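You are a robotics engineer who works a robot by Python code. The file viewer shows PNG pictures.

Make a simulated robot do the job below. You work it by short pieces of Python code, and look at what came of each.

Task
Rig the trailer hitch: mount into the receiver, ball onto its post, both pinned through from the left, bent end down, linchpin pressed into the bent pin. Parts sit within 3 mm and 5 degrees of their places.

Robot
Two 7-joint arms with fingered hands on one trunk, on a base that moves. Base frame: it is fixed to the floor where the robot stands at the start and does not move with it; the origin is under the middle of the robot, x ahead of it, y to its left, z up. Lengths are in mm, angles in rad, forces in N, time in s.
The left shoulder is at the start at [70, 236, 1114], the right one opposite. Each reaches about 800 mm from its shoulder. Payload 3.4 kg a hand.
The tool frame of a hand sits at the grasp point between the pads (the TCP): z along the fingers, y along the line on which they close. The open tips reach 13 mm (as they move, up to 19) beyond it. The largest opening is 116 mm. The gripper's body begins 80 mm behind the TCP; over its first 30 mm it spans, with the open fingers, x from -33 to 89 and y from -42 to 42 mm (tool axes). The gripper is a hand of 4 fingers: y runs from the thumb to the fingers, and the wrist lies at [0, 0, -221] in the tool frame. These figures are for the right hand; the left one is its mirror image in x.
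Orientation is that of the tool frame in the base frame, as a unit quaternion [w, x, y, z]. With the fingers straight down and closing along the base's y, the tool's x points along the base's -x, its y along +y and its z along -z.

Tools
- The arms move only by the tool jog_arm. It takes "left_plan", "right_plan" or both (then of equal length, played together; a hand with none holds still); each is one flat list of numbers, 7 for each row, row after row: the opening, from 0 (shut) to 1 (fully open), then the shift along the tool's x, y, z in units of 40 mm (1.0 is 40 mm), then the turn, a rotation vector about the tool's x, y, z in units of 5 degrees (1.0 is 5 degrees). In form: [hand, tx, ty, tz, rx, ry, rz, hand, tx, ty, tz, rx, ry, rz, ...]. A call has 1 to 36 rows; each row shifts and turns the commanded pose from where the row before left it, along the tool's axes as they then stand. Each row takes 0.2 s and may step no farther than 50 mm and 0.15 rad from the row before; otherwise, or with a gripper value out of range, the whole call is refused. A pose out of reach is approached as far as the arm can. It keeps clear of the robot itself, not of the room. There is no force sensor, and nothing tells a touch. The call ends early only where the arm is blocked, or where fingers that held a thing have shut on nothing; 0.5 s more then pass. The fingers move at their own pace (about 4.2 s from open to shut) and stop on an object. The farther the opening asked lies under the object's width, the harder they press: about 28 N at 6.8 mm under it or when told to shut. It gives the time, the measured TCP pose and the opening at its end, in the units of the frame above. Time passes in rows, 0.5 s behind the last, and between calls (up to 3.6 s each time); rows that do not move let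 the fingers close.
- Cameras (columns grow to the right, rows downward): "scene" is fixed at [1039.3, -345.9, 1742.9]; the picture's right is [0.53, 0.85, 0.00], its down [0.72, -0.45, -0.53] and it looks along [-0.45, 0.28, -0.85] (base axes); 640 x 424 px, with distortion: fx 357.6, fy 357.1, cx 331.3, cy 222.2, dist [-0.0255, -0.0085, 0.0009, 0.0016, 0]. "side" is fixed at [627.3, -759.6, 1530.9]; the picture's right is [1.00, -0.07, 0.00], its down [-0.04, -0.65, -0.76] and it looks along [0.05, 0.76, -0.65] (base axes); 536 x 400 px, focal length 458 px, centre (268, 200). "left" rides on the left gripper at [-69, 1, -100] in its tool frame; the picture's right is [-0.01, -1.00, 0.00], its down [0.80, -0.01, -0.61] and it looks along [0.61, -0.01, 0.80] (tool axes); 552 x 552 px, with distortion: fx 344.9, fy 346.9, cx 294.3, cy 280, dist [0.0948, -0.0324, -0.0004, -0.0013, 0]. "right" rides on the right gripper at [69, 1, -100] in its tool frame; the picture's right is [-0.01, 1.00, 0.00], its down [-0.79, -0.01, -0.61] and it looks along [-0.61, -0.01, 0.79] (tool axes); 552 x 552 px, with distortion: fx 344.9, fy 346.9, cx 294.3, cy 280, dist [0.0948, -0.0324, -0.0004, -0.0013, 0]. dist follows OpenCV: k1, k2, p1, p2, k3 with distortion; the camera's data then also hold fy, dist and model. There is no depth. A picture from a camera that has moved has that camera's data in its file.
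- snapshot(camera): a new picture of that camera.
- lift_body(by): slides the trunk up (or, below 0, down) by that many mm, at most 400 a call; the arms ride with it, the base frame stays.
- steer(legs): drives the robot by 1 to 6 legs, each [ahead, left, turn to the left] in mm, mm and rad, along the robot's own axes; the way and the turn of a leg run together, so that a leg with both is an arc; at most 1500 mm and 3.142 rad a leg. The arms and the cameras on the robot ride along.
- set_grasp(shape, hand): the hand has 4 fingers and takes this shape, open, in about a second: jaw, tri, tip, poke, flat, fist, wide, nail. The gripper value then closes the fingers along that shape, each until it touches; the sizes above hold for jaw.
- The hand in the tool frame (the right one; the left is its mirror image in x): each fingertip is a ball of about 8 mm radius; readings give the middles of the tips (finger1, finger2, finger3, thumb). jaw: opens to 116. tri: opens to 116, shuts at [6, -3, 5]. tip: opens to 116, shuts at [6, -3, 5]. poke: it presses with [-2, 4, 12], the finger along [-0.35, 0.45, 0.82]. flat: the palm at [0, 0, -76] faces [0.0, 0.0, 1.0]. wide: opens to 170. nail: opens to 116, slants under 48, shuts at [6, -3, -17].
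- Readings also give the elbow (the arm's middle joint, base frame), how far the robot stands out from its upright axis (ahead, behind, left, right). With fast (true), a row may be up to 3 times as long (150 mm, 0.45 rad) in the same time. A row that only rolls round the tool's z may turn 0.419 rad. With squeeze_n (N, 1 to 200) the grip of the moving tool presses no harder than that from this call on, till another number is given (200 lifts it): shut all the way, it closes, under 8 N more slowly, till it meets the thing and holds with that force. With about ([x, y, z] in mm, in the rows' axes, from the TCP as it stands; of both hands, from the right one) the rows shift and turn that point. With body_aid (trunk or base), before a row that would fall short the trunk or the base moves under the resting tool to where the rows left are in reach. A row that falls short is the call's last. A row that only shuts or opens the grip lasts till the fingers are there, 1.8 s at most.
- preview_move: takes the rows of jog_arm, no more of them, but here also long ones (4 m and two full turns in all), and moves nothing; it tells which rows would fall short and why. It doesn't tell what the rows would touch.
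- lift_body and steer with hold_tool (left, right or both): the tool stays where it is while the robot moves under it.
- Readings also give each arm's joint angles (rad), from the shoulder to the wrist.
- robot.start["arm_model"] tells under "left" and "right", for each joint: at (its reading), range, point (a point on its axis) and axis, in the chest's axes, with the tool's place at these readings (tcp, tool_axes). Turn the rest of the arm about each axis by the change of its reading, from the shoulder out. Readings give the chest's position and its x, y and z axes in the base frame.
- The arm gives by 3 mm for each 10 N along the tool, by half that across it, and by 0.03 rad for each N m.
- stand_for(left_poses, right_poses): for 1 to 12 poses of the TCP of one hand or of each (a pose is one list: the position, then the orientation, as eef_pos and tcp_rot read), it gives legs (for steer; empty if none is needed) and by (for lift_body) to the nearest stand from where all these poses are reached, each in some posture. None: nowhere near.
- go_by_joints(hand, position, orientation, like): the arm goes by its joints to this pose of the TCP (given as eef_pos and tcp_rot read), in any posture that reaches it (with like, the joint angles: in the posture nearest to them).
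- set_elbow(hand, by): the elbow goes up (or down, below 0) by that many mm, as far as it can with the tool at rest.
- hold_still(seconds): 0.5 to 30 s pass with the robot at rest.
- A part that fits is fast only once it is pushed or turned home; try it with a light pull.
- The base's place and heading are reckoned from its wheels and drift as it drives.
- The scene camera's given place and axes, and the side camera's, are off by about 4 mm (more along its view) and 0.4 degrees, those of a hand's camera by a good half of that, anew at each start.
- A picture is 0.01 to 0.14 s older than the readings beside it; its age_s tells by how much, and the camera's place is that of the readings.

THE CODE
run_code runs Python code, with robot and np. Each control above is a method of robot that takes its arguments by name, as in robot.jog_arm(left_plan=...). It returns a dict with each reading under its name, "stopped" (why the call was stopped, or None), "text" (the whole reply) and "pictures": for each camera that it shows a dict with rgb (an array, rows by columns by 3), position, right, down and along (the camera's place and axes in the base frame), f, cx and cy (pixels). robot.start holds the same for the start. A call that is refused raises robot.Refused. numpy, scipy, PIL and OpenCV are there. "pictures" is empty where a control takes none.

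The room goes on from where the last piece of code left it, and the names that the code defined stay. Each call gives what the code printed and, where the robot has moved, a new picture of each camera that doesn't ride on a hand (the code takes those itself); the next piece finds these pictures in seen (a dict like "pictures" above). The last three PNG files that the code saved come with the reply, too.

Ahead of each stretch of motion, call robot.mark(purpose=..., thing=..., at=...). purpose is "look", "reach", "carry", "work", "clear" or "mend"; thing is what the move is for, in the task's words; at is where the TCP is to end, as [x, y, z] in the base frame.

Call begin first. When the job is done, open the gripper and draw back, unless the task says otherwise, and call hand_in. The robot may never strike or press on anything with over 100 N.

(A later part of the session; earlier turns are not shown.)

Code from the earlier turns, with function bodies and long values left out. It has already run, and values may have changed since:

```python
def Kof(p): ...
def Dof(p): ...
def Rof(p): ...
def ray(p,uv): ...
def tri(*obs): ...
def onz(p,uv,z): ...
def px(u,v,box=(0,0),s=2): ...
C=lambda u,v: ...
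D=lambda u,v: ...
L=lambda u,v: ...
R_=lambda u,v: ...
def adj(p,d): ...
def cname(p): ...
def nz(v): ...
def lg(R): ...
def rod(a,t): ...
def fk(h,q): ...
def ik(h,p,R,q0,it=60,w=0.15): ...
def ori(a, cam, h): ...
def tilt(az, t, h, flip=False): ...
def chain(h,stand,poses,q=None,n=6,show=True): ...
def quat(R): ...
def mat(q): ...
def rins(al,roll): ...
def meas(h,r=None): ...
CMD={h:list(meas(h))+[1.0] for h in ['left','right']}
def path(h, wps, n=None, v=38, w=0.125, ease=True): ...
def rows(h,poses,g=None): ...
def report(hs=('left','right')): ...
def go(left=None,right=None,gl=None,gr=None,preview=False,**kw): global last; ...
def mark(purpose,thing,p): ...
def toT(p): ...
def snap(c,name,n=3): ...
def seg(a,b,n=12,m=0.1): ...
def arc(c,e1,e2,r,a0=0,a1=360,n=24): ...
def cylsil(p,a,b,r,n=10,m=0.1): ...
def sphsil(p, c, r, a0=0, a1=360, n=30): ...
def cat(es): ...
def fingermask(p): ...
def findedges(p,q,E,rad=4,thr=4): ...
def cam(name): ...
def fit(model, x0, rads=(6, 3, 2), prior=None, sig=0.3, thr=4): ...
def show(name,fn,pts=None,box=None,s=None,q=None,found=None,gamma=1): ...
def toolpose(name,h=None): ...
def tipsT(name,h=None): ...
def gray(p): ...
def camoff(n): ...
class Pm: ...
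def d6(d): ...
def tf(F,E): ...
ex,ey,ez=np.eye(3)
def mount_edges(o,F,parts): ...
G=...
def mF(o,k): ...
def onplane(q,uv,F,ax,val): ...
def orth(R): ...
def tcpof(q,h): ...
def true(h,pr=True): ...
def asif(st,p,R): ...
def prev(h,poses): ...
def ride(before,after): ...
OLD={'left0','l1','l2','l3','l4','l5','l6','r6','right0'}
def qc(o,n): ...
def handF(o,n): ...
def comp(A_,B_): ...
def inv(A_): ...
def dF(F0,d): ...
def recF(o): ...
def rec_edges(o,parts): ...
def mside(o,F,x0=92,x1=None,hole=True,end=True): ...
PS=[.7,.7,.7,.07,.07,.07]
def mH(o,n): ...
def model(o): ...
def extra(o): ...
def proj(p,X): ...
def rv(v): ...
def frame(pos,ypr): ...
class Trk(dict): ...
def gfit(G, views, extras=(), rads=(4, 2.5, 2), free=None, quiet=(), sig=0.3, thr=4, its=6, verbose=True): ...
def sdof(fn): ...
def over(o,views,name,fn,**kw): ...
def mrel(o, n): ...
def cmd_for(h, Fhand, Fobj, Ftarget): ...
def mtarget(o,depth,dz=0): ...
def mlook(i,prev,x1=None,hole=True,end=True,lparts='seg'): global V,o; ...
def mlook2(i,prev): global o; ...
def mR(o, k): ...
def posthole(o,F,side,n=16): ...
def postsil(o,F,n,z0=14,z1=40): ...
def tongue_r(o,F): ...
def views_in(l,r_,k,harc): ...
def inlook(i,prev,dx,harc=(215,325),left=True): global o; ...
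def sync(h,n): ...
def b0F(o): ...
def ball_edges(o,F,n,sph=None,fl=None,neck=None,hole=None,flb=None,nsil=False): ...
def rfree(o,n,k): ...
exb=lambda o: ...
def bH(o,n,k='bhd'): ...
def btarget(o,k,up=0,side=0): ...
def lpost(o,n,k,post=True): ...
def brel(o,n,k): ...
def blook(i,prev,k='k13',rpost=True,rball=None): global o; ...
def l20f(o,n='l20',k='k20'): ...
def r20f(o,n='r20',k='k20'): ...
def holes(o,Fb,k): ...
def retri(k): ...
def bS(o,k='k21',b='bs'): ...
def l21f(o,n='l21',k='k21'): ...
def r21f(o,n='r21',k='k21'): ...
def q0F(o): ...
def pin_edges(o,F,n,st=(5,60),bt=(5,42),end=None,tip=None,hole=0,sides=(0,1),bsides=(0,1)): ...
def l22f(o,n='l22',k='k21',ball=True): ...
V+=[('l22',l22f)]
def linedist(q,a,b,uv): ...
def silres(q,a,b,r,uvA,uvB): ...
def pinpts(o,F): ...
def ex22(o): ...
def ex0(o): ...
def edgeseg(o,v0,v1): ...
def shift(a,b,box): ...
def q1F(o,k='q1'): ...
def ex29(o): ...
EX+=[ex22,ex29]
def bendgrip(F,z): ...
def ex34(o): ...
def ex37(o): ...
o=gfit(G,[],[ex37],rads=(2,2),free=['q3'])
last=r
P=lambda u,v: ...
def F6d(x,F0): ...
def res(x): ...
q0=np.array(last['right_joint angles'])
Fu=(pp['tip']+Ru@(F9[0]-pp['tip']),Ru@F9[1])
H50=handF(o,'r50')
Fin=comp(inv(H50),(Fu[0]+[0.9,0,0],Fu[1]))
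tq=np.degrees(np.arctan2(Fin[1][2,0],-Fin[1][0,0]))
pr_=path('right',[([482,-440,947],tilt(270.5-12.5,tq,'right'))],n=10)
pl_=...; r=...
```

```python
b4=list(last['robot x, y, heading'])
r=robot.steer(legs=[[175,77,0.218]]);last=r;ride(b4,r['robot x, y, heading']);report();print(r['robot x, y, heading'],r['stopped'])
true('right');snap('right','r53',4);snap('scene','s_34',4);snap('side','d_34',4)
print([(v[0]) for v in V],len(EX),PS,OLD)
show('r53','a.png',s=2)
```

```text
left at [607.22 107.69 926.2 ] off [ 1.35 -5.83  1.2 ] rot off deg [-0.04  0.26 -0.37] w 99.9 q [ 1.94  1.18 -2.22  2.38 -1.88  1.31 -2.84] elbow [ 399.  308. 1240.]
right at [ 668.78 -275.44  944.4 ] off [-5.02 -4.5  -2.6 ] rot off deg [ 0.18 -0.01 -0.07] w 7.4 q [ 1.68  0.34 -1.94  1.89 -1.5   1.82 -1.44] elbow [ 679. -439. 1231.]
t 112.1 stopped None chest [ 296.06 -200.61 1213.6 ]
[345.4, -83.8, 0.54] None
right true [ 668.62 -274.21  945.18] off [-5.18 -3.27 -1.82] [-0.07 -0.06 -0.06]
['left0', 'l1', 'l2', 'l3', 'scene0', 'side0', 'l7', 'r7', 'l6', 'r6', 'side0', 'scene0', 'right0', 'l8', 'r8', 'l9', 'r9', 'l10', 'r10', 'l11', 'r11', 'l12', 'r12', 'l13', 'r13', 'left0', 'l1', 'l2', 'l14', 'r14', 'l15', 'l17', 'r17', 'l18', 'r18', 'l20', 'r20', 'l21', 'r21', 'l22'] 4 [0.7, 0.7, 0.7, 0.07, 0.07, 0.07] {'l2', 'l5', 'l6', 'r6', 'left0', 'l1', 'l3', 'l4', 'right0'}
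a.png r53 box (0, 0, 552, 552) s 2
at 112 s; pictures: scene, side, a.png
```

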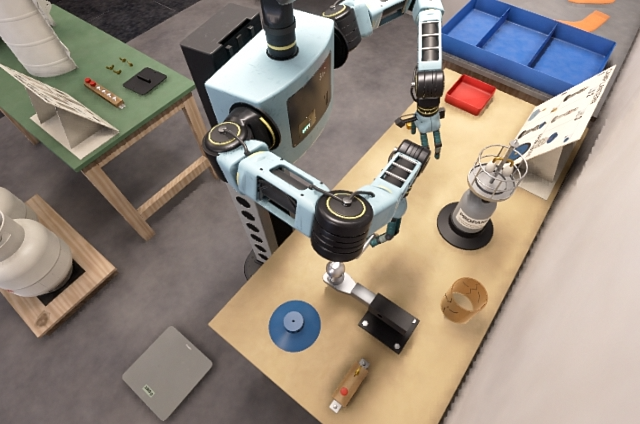

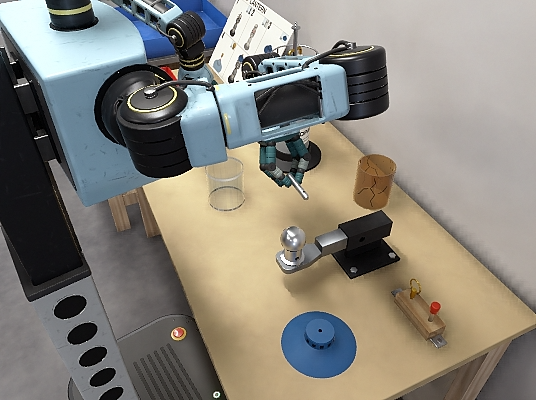

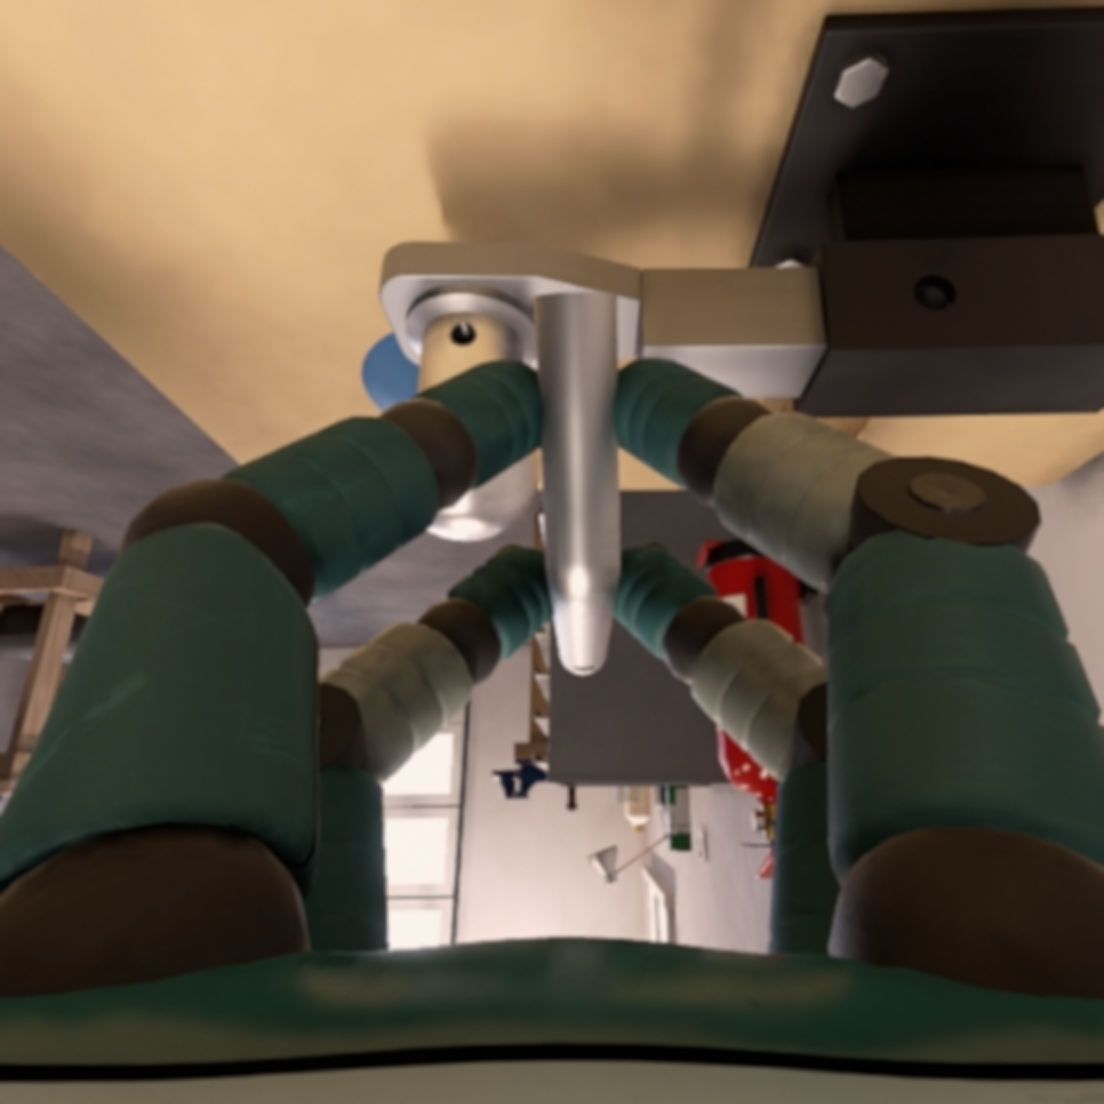

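```python
NEW=set(['r53'])
_qc0=qc
def qc(o,n):
    q=_qc0(o,n)
    if n in NEW and 'od2' in o:
        Rz=rv([0,0,np.radians(o['od2'][2])]);c0=np.array([700,-300,0.])
        q['position']=Rz@(q['position']-c0)+c0+[o['od2'][0],o['od2'][1],0]
        for a in('right','down','along'): q[a]=Rz@q[a]
    return q
G.add('od2',np.zeros(3),[10,10,1]);G.add('r53',np.zeros(6),PS);o['od2']=np.zeros(3);o['r53']=np.zeros(6)
def r53f(o,n='r53'):
    h=o['ro']/2;z1=o['zt']-o['rec'][2];F=mR(o,'k21');w=o['w']/2
    return cat([tf(recF(o),cat([seg([3,h,h],[80,h,h],12),seg([3,-h,h],[88,-h,h],12),seg([o['px0']+2,o['pw'],z1],[75,o['pw'],z1],10),seg([o['px0'],-35,z1],[o['px0'],52,z1],10),seg([0,-15,h],[0,15,h],5),seg([0,h,-14],[0,h,18],5)])),rec_edges(o,'hl'),
      tf(F,cat([seg([4,w,0],[38,w,0],8),seg([5,w,2*w],[55,w,2*w],8)])),ball_edges(o,bS(o),n,hole=(-1,-40,220))])
show('r53','a.png',r53f(o)[0],q=qc(o,'r53'),box=(170,0,552,280),s=3,gamma=0.6)
```

```text
a.png r53 box (170, 0, 552, 280) s 3
at 112 s; pictures: a.png
```

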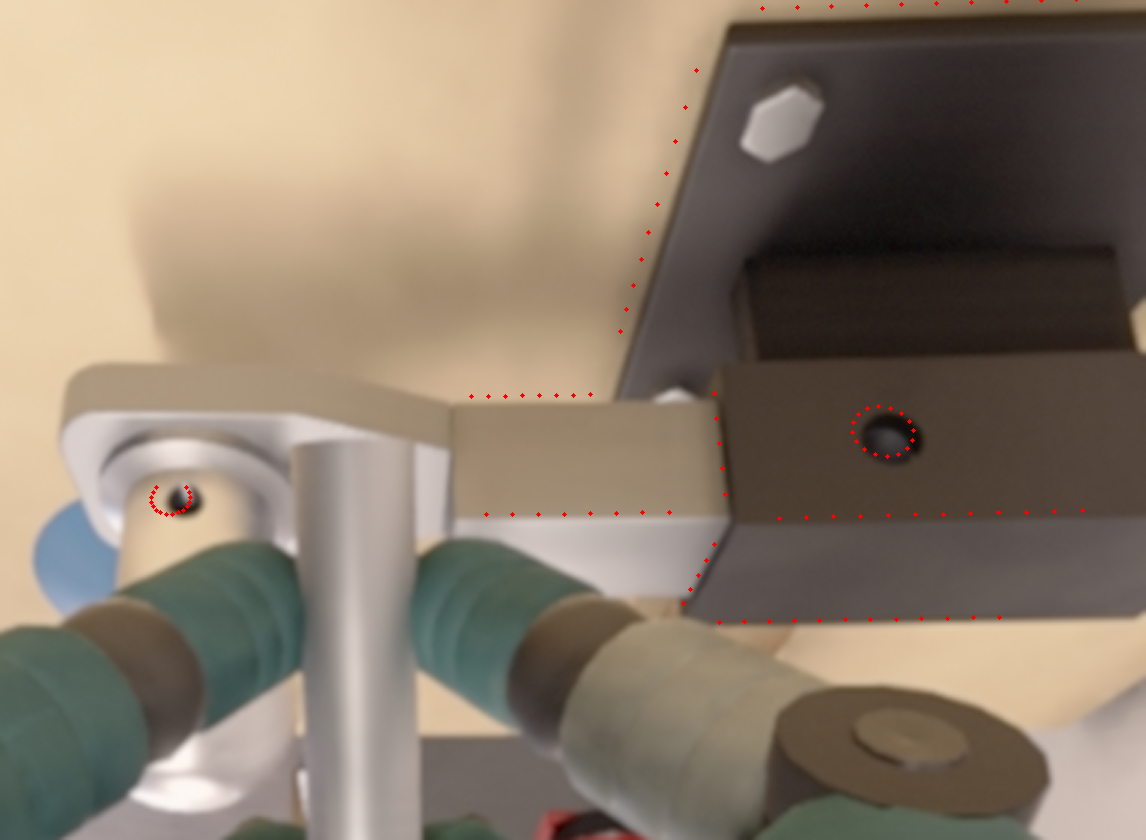

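```python
def r53f(o,n='r53'):
    h=o['ro']/2;F=mR(o,'k21');w=o['w']/2
    return cat([tf(recF(o),cat([seg([3,h,h],[80,h,h],12),seg([3,-h,h],[88,-h,h],12),seg([0,-15,h],[0,15,h],5),seg([0,h,-14],[0,h,18],5),seg([8,h,-h],[78,h,-h],10)])),rec_edges(o,'hl'),
      tf(F,cat([seg([4,w,0],[38,w,0],8),seg([5,w,2*w],[55,w,2*w],8)]))])
G.v['od2']=np.array([-2.5,2,0.])
o=gfit(G,[('r53',r53f)],rads=(4,2.5,2),free=['od2','r53'],thr=2);print(o['r53'])
show('r53','a.png',np.vstack([r53f(o)[0],ball_edges(o,bS(o),'r53',hole=(-1,-40,220),fl=(-70,70))[0]]),q=qc(o,'r53'),box=(170,60,552,280),s=3,gamma=0.6)
H=handF(o,'r53');print(H[0],CMD['right'][0])
def pinT(gap,du=0,dz=0):
    # pin frame with the bend 'gap' mm left of the wall, handle down
    return comp(recF(o),(np.array([o['hx']+du,o['ro']/2+gap,dz]),np.c_[-ey,-ez,np.cross(-ey,-ez)]))
print(comp(H,Fin),pinT(100))
print(cmd_for('right',H,comp(H,Fin),pinT(100,-24,42)),cmd_for('right',H,comp(H,Fin),pinT(88)))
```

```text
r53 67/76 0.16
od2 [-2.89  1.98  0.16]±[0.79 0.78 0.13]
[-0.01 -0.15  0.04 -0.04 -0.01 -0.03]
a.png r53 box (170, 60, 552, 280) s 3
[ 665.62 -272.34  945.1 ] [ 673.8  -270.94  947.  ]
(array([ 665.13, -273.29,  952.71]), array([[ 0.02,  0.  ,  1.  ],
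       [-1.  , -0.  ,  0.02],
       [ 0.  , -1.  ,  0.  ]])) (array([ 780.61, -253.09,  833.13]), array([[ 0.01,  0.  ,  1.  ],
       [-1.  ,  0.  ,  0.01],
       [ 0.  , -1.  ,  0.  ]]))
(array([ 765.26, -250.93,  869.43]), array([[-0.  ,  1.  , -0.  ],
       [ 0.83,  0.  , -0.56],
       [-0.56, -0.  , -0.83]])) (array([ 789.36, -262.73,  827.43]), array([[-0.  ,  1.  , -0.  ],
       [ 0.83,  0.  , -0.56],
       [-0.56, -0.  , -0.83]]))
at 112 s; pictures: a.png
```

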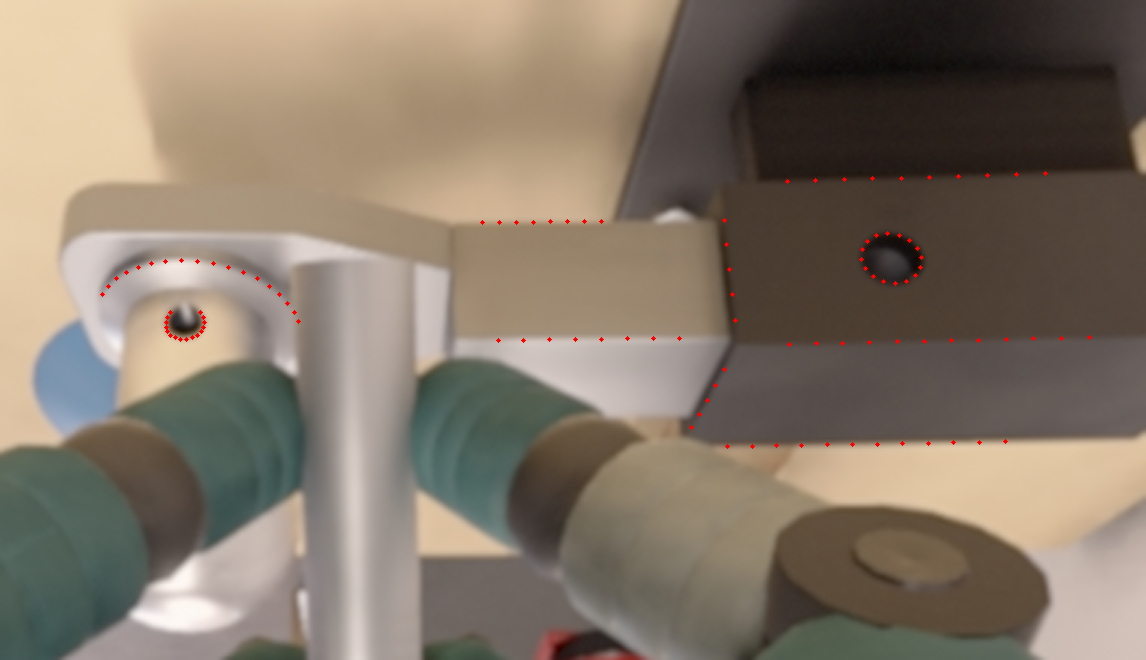

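```python
sync('right','r53');H=handF(o,'r53')
def rsnap(n,k=4):
    snap('right',n,k);NEW.add(n);G.add(n,np.zeros(6),PS);o[n]=np.zeros(6)
tg=cmd_for('right',H,comp(H,Fin),pinT(98,-24,40))
mark('carry','bent pin',cmd_for('right',H,comp(H,Fin),pinT(86))[0])
go(right=path('right',[tg],n=6),gr=0)
true('right');rsnap('r54');snap('scene','s_35',4);snap('side','d_35',4)
show('r54','a.png',rec_edges(o,'tl tr bl fl kl hl tf tb')[0],q=qc(o,'r54'),box=(170,130,470,360),s=4,gamma=0.6)
```

```text
right at [ 760.81 -258.73  867.2 ] off [ 3.7  -4.4   1.68] rot off deg [-0.04  0.02 -0.  ] w 7.5 q [ 1.55  0.16 -2.08  1.37 -1.59  1.66 -1.75] elbow [ 677. -393. 1195.]
t 113.9 stopped None chest [ 297.46 -201.14 1211.5 ]
right true [ 760.39 -256.04  866.9 ] off [ 3.28 -1.71  1.38] [-0.03 -0.09 -0.  ]
a.png r54 box (170, 130, 470, 360) s 4
at 114 s; pictures: scene, side, a.png
```

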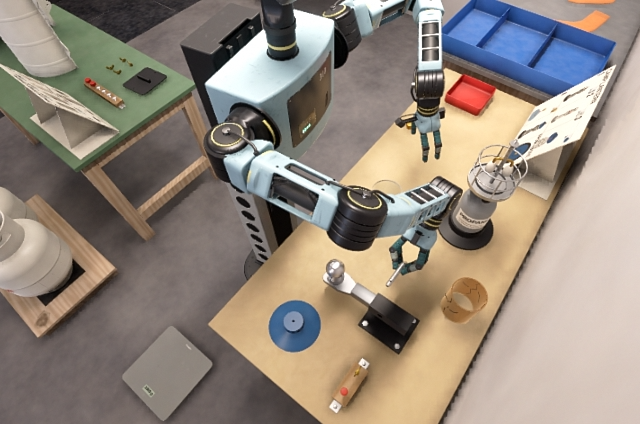

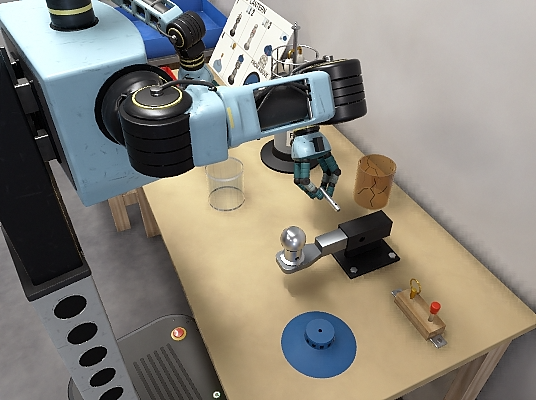

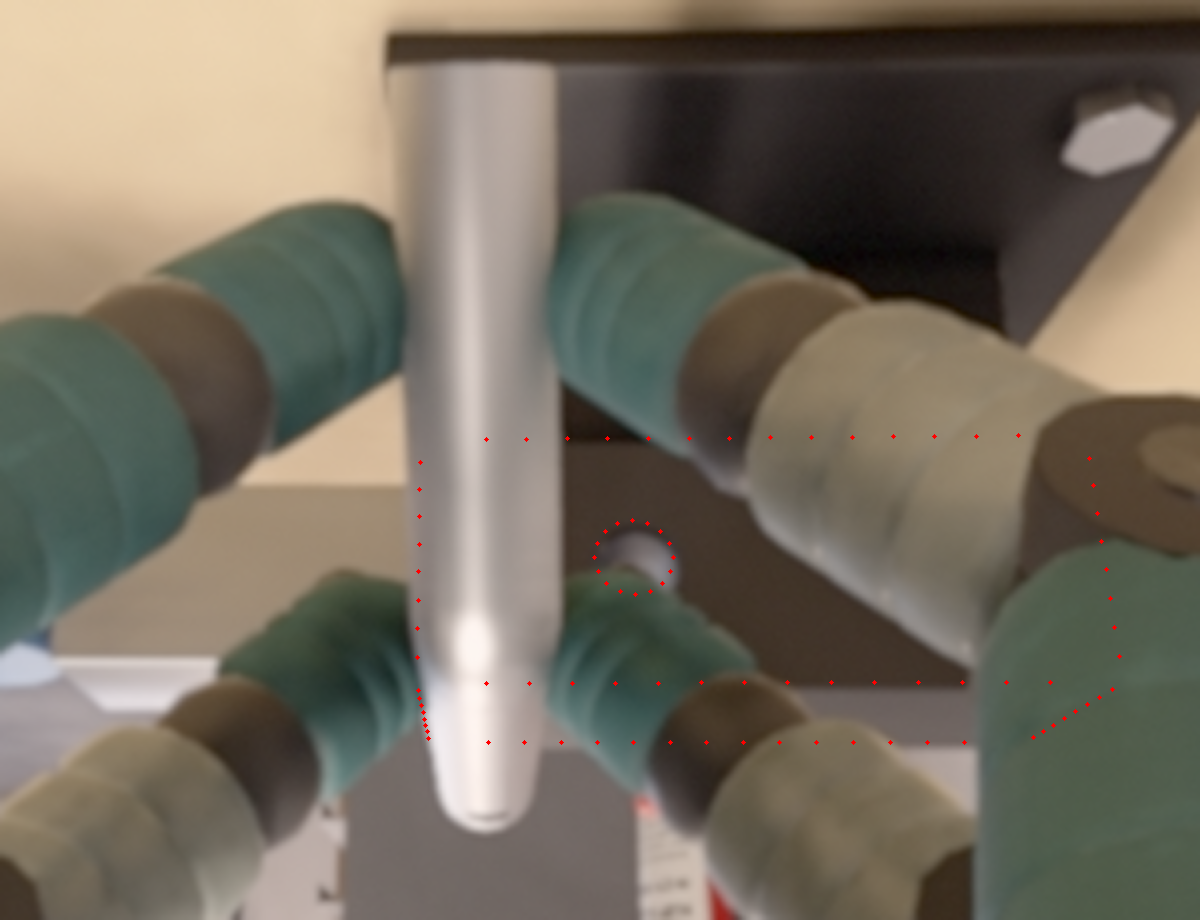

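```python
G.add('pl',[-5.4,126.5,54,6.5],[3,3,3,3]);o['pl']=G.v['pl']
G.add('qi',np.zeros(6),[0.5,1,0.5,1.5,0.7,1.5]);o['qi']=G.v['qi']
def qin(o,k='qi'): return (Fin[0]+o[k][:3],rv(np.radians(o[k][3:]))@Fin[1])
def plate(o,items):
    x0,x1,pw,pt=o['pl'];z0=o['zt']-o['rec'][2];E=[]
    for k,a,b in items:
        if k=='L0': E.append(seg([a,pw,z0],[b,pw,z0],10))
        if k=='F0': E.append(seg([x0,a,z0],[x0,b,z0],8))
        if k=='K1': E.append(seg([x1,a,z0+pt],[x1,b,z0+pt],8))
        if k=='F1': E.append(seg([x0,a,z0+pt],[x0,b,z0+pt],8))
    return tf(recF(o),cat(E))
def r54f(o,n='r54'):
    h=o['ro']/2;F=mR(o,'k21');w=o['w']/2
    return cat([tf(recF(o),cat([seg([58,h,h],[85,h,h],8),seg([82,-h,h],[101,-h,h],6),seg([24,h,-h],[38,h,-h],5),arc([o['hx'],h,0],ex,ez,o['hr'],180,380,12)])),
      tf(F,cat([seg([34,w,0],[57,w,0],8),seg([7,w,2*w],[28,w,2*w],8)])),plate(o,[('L0',0,125),('K1',-25,50)])])
def pin54(o,n='r54'): return pin_edges(o,comp(handF(o,n),qin(o)),n,st=(42,70),bt=(34,43),bsides=(1,))
V2=[('r53',lambda o:cat([r53f(o),plate(o,[('L0',-3,70),('F0',-35,50)])])),('r54',r54f)]
o=gfit(G,V2,rads=(4,2.5,2),free=['od2','r53','r54','pl'],thr=2);print(o['r53'],o['r54'])
show('r54','a.png',np.vstack([r54f(o)[0],pin_edges(o,comp(handF(o,'r54'),qin(o)),'r54',st=(5,72),end=(0,360),tip=(0,360))[0]]),q=qc(o,'r54'),box=(170,130,490,360),s=4,gamma=0.6)
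show('r54','b.png',box=(260,240,350,350),s=10,gamma=0.6)
show('d_35','c.png',np.vstack([pin_edges(o,comp(handF(o,'r54'),qin(o)),'d_35',st=(5,75),tip=(0,360))[0],rec_edges(o,'tl tr br hr tf tb')[0]]),q=qc(o,'d_35'),box=(290,165,400,265),s=9)
```

```text
r53 85/94 0.12; r54 62/65 0.10
od2 [-2.74  1.82  0.03]±[0.54 0.56 0.09]; pl [ -4.83 125.26  55.     5.54]±[0.16 1.83 0.14 2.38]
[-0.05 -0.1  -0.31 -0.03  0.   -0.08] [ 0.03 -0.97  0.66  0.01 -0.03 -0.03]
a.png r54 box (170, 130, 490, 360) s 4
b.png r54 box (260, 240, 350, 350) s 10
c.png d_35 box (290, 165, 400, 265) s 9
at 114 s; pictures: a.png, b.png, c.png
```

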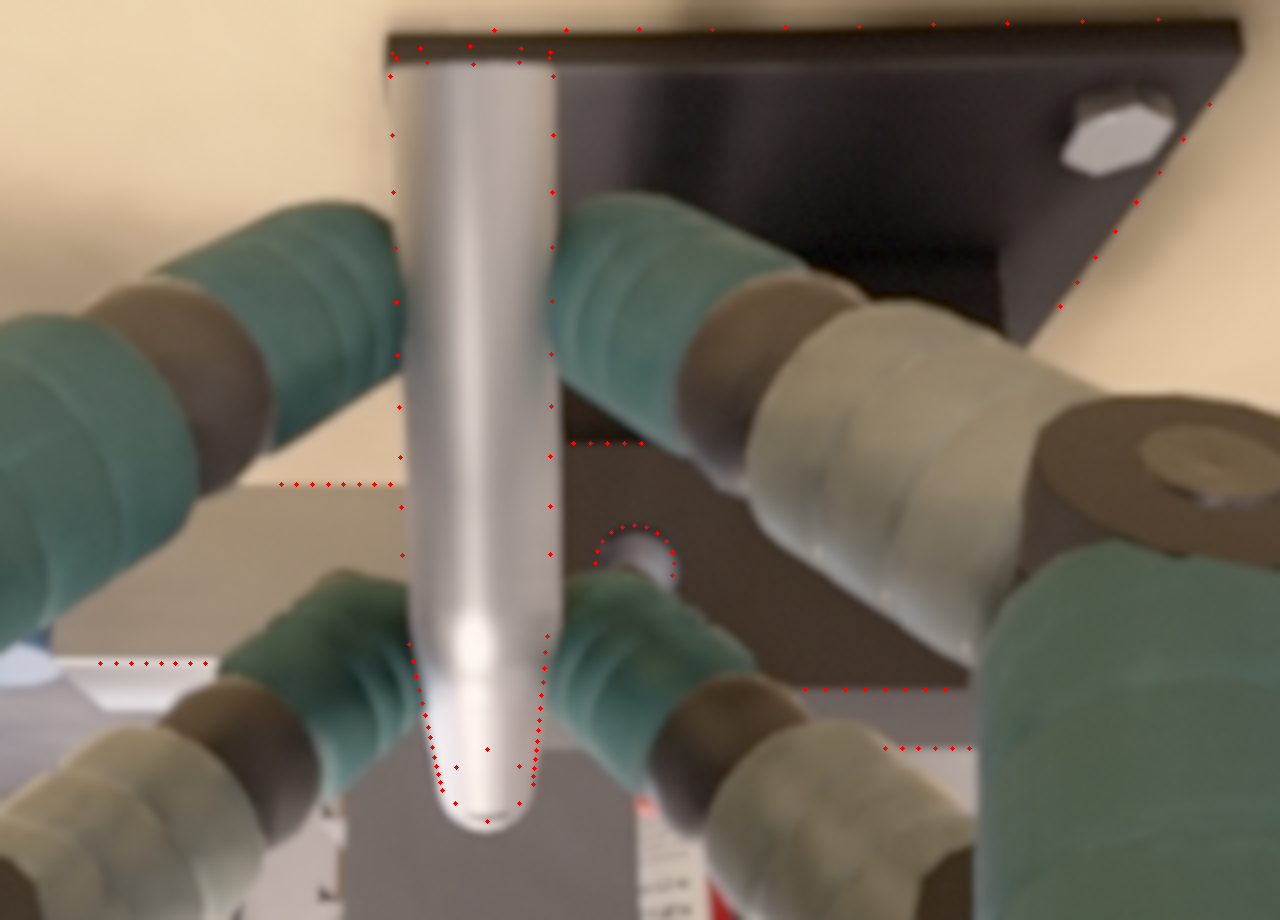

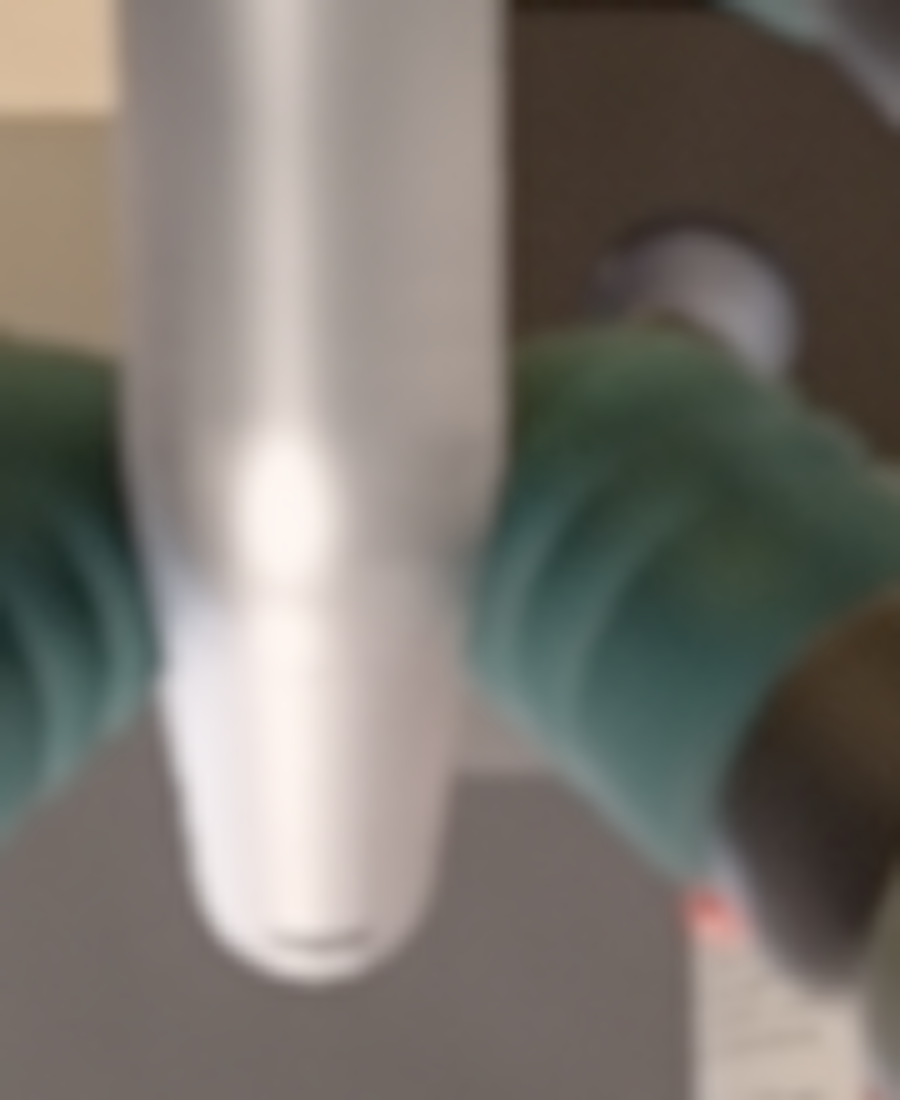

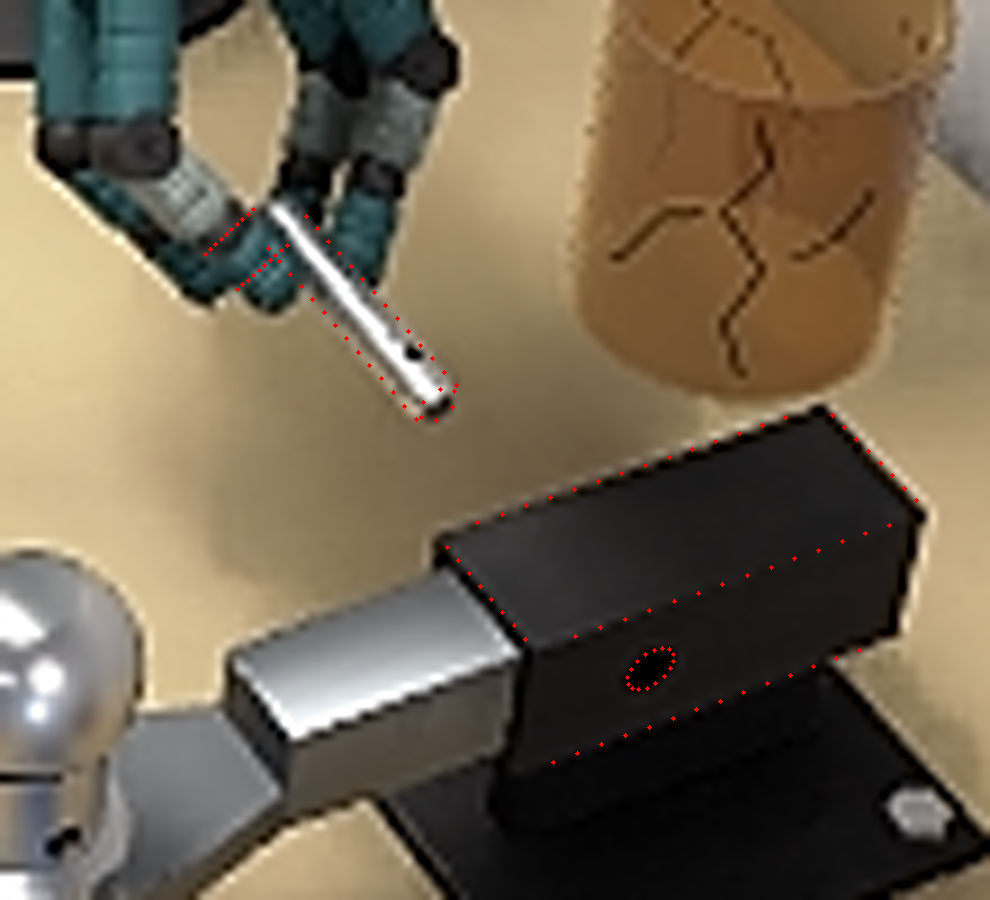

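```python
def pinv(o,n,k='qi',handle=True):
    F=comp(handF(o,n),qin(o,k));E=[pin_edges(o,F,n,st=(44,70),bt=None),tf(F,arc(ex*(o['qs']-3.5),ey,ez,o['qr'],115,245,12))]
    if handle: E+=[pin_edges(o,F,n,st=None,bt=(1,14)),pin_edges(o,F,n,st=None,bt=(33,42),bsides=(1,))]
    return cat(E)
V2=V2[:2]+[('r54',lambda o:pinv(o,'r54'))]
def ex54(o):
    F=comp(handF(o,'r54'),qin(o));q=qc(o,'r54');p=pinpts(o,F);b=np.radians(o['qa'])
    top=p['end']+F[1]@np.array([-np.sin(b),-np.cos(b),0])*o['qr']
    return np.r_[(proj(q,p['hout'][None])[0]-px(320,942,(260,240),10))/0.5,(proj(q,top[None])[0][1]-px(470,62,(170,130),4)[1])/0.5]
o=gfit(G,V2,[ex54],rads=(3,2.5,2),free=['od2','r53','r54','pl','qi'],thr=2)
show('r54','a.png',np.vstack([r54f(o)[0],pinv(o,'r54')[0],pinpts(o,comp(handF(o,'r54'),qin(o)))['hout']]),q=qc(o,'r54'),box=(240,135,380,350),s=5,gamma=0.6)
H=handF(o,'r54');print(dF(comp(H,qin(o)),pinT(85)))
```

```text
r53 86/94 0.12; r54 62/65 0.10; r54 69/70 0.20
od2 [-2.74  1.82  0.03]±[0.54 0.56 0.09]; pl [ -4.84 125.26  55.     5.54]±[0.16 1.83 0.14 2.38]; qi [-0.46  0.93 -1.65  2.2   0.65 -0.42]±[0.15 0.04 0.32 0.16 0.16 0.06]
a.png r54 box (240, 135, 380, 350) s 5
Traceback (most recent call last):
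  File "code98", line 12, in <module>
    H=handF(o,'r54');print(dF(comp(H,qin(o)),pinT(85)))
                           ~~^^^^^^^^^^^^^^^^^^^^^^^^^
  File "code25", line 16, in dF
    def dF(F0,d): return comp(F0,frame(d[:3],d[3:]))
                                 ~~~~~^^^^^^^^^^^^^
  File "code27", line 11, in frame
    a,b,c=np.radians(ypr);return np.array(pos,float),rod(ez,a)@rod(ey,b)@rod(ex,c)
    ^^^^^
ValueError: not enough values to unpack (expected 3, got 0)
at 114 s; pictures: a.png
```

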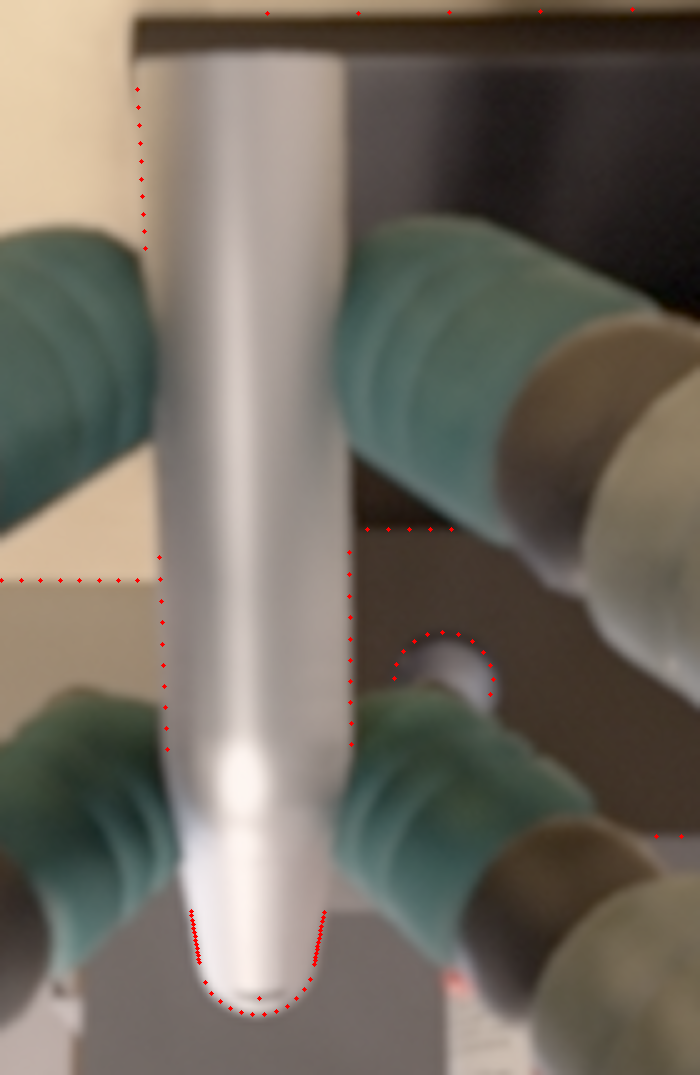

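```python
def pinv(o,n,k='qi',handle=True):
    F=comp(handF(o,n),qin(o,k));E=[pin_edges(o,F,n,st=(44,70),bt=None),tf(F,arc(ex*(o['qs']-3.5),ey,ez,o['qr'],115,245,12))]
    if handle: E+=[pin_edges(o,F,n,st=None,bt=(1,14)),pin_edges(o,F,n,st=None,bt=(33,42),bsides=(0,))]
    return cat(E)
G.add('qr',[6.25],[0.3]);G.add('qi',np.zeros(6),[0.3,1,0.3,1.5,0.4,1.5])
V2=V2[:2]+[('r54',lambda o:pinv(o,'r54'),0.6),('r52',lambda o:pin_edges(o,comp(handF(o,'r52'),qin(o)),'r52',st=None,bt=(33,42)),0.6)]
o=gfit(G,V2,[ex54],rads=(3,2.5,2),free=['od2','r53','r54','pl','qi','qr'],thr=2)
def rel(F,Ft):
    D=comp(inv(Ft),F);return D[0].round(2),np.degrees(lg(D[1])).round(2)
def pinrel(n,k='qi'):
    F=comp(handF(o,n),qin(o,k));Rr_=recF(o);f=lambda p:(Rr_[1].T@(p-Rr_[0])-[o['hx'],o['ro']/2,0]).round(2)
    p=pinpts(o,F);print('tip',f(p['tip']),'bend',f(p['bend']),'rot',np.degrees(lg(F[1]@pinT(0)[1].T)).round(2))
pinrel('r54');H=handF(o,'r54');print(cmd_for('right',H,comp(H,qin(o)),pinT(85)),CMD['right'][0])
```

```text
r53 86/94 0.12; r54 62/65 0.10; r54 70/70 0.14; r52 19/20 0.29
qr 6.3±[0.03]; od2 [-2.74  1.82  0.03]±[0.54 0.56 0.09]; pl [ -4.84 125.26  55.     5.54]±[0.16 1.83 0.14 2.38]; qi [-0.81  0.85 -0.16  2.14  0.08 -0.44]±[0.14 0.06 0.28 0.19 0.15 0.06]
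tip [-23.78  21.53  40.75] bend [-22.67  97.25  40.81] rot [ 0.04  1.96 -0.84]
(array([ 780.14, -266.41,  824.7 ]), array([[ 0.  ,  1.  ,  0.04],
       [ 0.83,  0.02, -0.56],
       [-0.56,  0.03, -0.83]])) [ 757.1  -254.33  865.52]
at 114 s; pictures: none, as the robot has not moved
```

```python
Fo=comp(H,qin(o))
go(right=path('right',[cmd_for('right',H,Fo,pinT(92,-3,4)),cmd_for('right',H,Fo,pinT(85))],n=5),gr=0)
true('right');rsnap('r55');pinrel('r55')
show('r55','a.png',np.vstack([rec_edges(o,'tl tr bl fl kl hl tf tb')[0],plate(o,[('L0',0,125),('K1',-25,50),('F1',-50,50)])[0]]),q=qc(o,'r55'),box=(170,190,490,420),s=4,gamma=0.6)
show('r55','b.png',box=(255,290,335,385),s=10,gamma=0.5)
```

```text
right at [ 784.88 -268.3   826.2 ] off [ 4.74 -1.89  1.5 ] rot off deg [ 0.32  0.11 -0.02] w 7.5 q [ 1.48  0.13 -2.13  1.24 -1.66  1.57 -1.81] elbow [ 671. -385. 1170.]
t 115.4 stopped None chest [ 297.61 -201.3  1211.5 ]
right true [ 784.24 -266.93  826.15] off [ 4.1  -0.52  1.44] [ 0.21  0.01 -0.08]
tip [ 0.8  10.74  0.91] bend [ 0.88 86.47  1.21] rot [ 0.23  0.07 -0.06]
a.png r55 box (170, 190, 490, 420) s 4
b.png r55 box (255, 290, 335, 385) s 10
at 115 s; pictures: scene, side, a.png, b.png
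```

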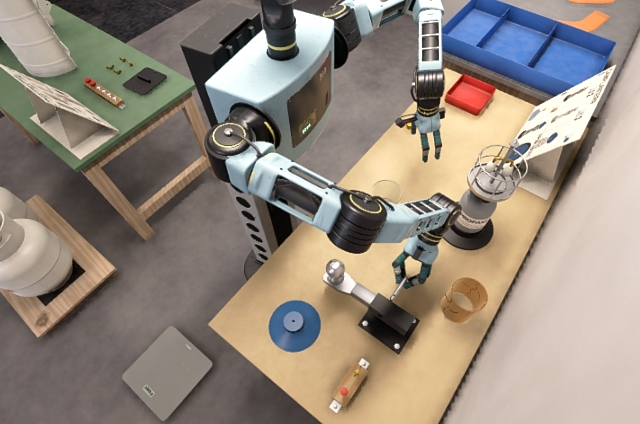

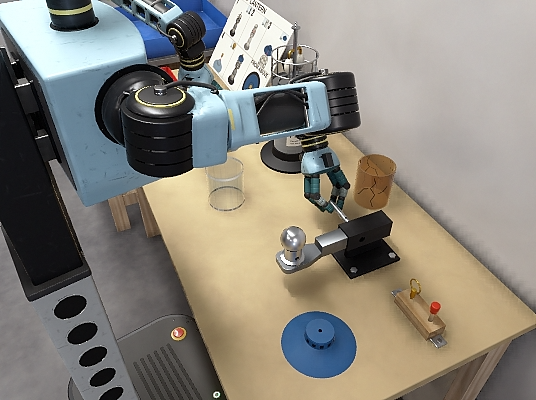

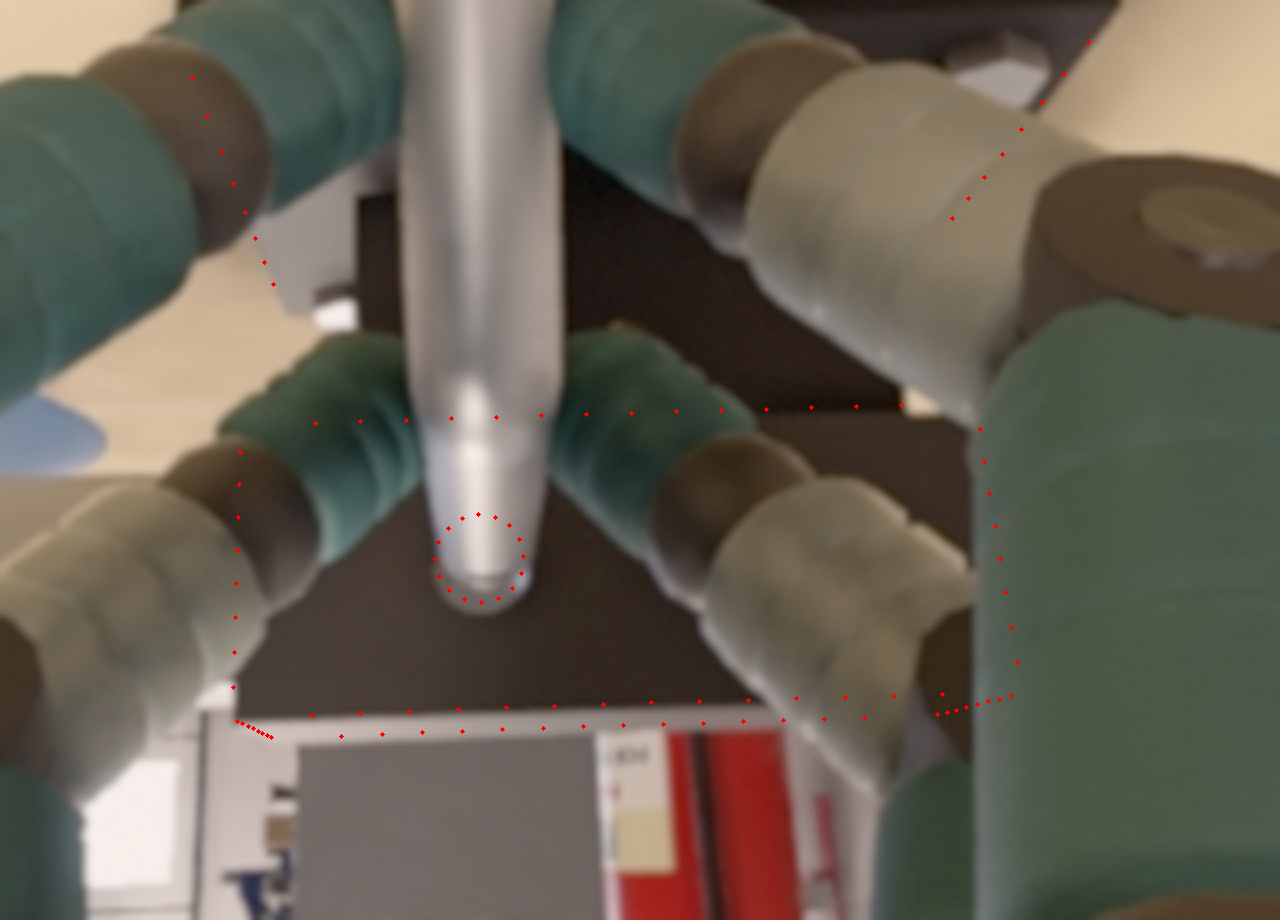

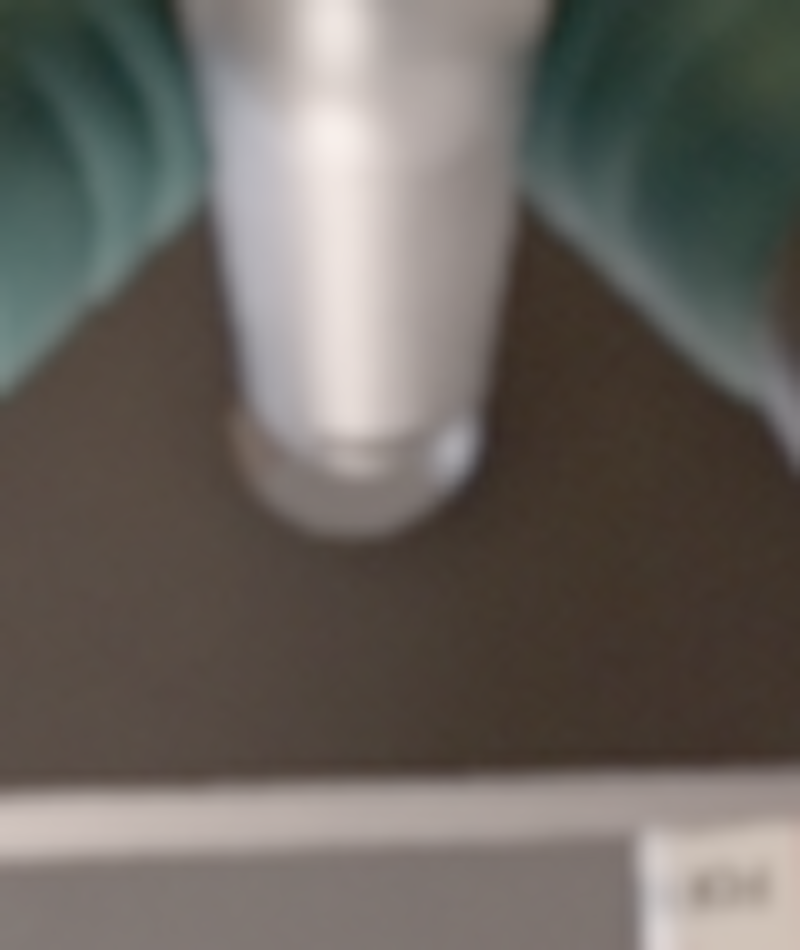

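```python
def r55f(o,n='r55'):
    h=o['ro']/2
    return cat([tf(recF(o),cat([seg([3,h,h],[70,h,h],14),seg([10,-h,h],[85,-h,h],12),seg([80,h,-h],[104,h,-h],8),seg([0,h,16.5],[0,h,20],3),arc([o['hx'],h,0],ex,ez,o['hr'],5,175,14)])),plate(o,[('L0',0,25),('L0',60,125),('K1',25,50),('F1',-52,-25)])])
G.add('hr',[6.7],[0.5]);G.v['r55']=np.array([0,-0.5,-1.2,0,0,0.])
V2=V2[:4]+[('r55',r55f),('r55',lambda o:pin_edges(o,comp(handF(o,'r55'),qin(o)),'r55',st=(35,65),bt=(1,14)),0.6)]
o=gfit(G,V2,[ex54],rads=(3,2.5,2),free=['od2','r53','r54','r55','pl','qi','qr','hr','hx','ro'],thr=2);print(o['r55']);pinrel('r55')
show('r55','a.png',r55f(o)[0],q=qc(o,'r55'),box=(170,160,490,400),s=4,gamma=0.6)
show('r55','b.png',np.vstack([r55f(o)[0],pinv(o,'r55')[0]]),q=qc(o,'r55'),box=(255,290,335,385),s=10,gamma=0.5)
```

```text
r53 94/94 0.17; r54 58/65 0.13; r54 70/70 0.09; r52 20/20 0.60; r55 77/87 0.22; r55 48/48 0.17
ro 42.04±[0.09]; hx 37.16±[0.14]; hr 6.8±[0.05]; qr 6.4±[0.03]; od2 [-1.02  2.44  0.09]±[0.45 0.58 0.08]; pl [ -2.97 127.67  55.59   4.9 ]±[0.16 0.68 0.24 0.63]; qi [-0.8   0.73 -0.15  1.91  0.19 -0.47]±[0.14 0.04 0.28 0.15 0.15 0.06]
[ 0.08 -0.26  0.72  0.11 -0.02 -0.01]
tip [ 0.46 10.86 -0.09] bend [ 0.26 86.59  0.51] rot [ 0.45 -0.09  0.15]
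a.png r55 box (170, 160, 490, 400) s 4
b.png r55 box (255, 290, 335, 385) s 10
at 115 s; pictures: a.png, b.png
```

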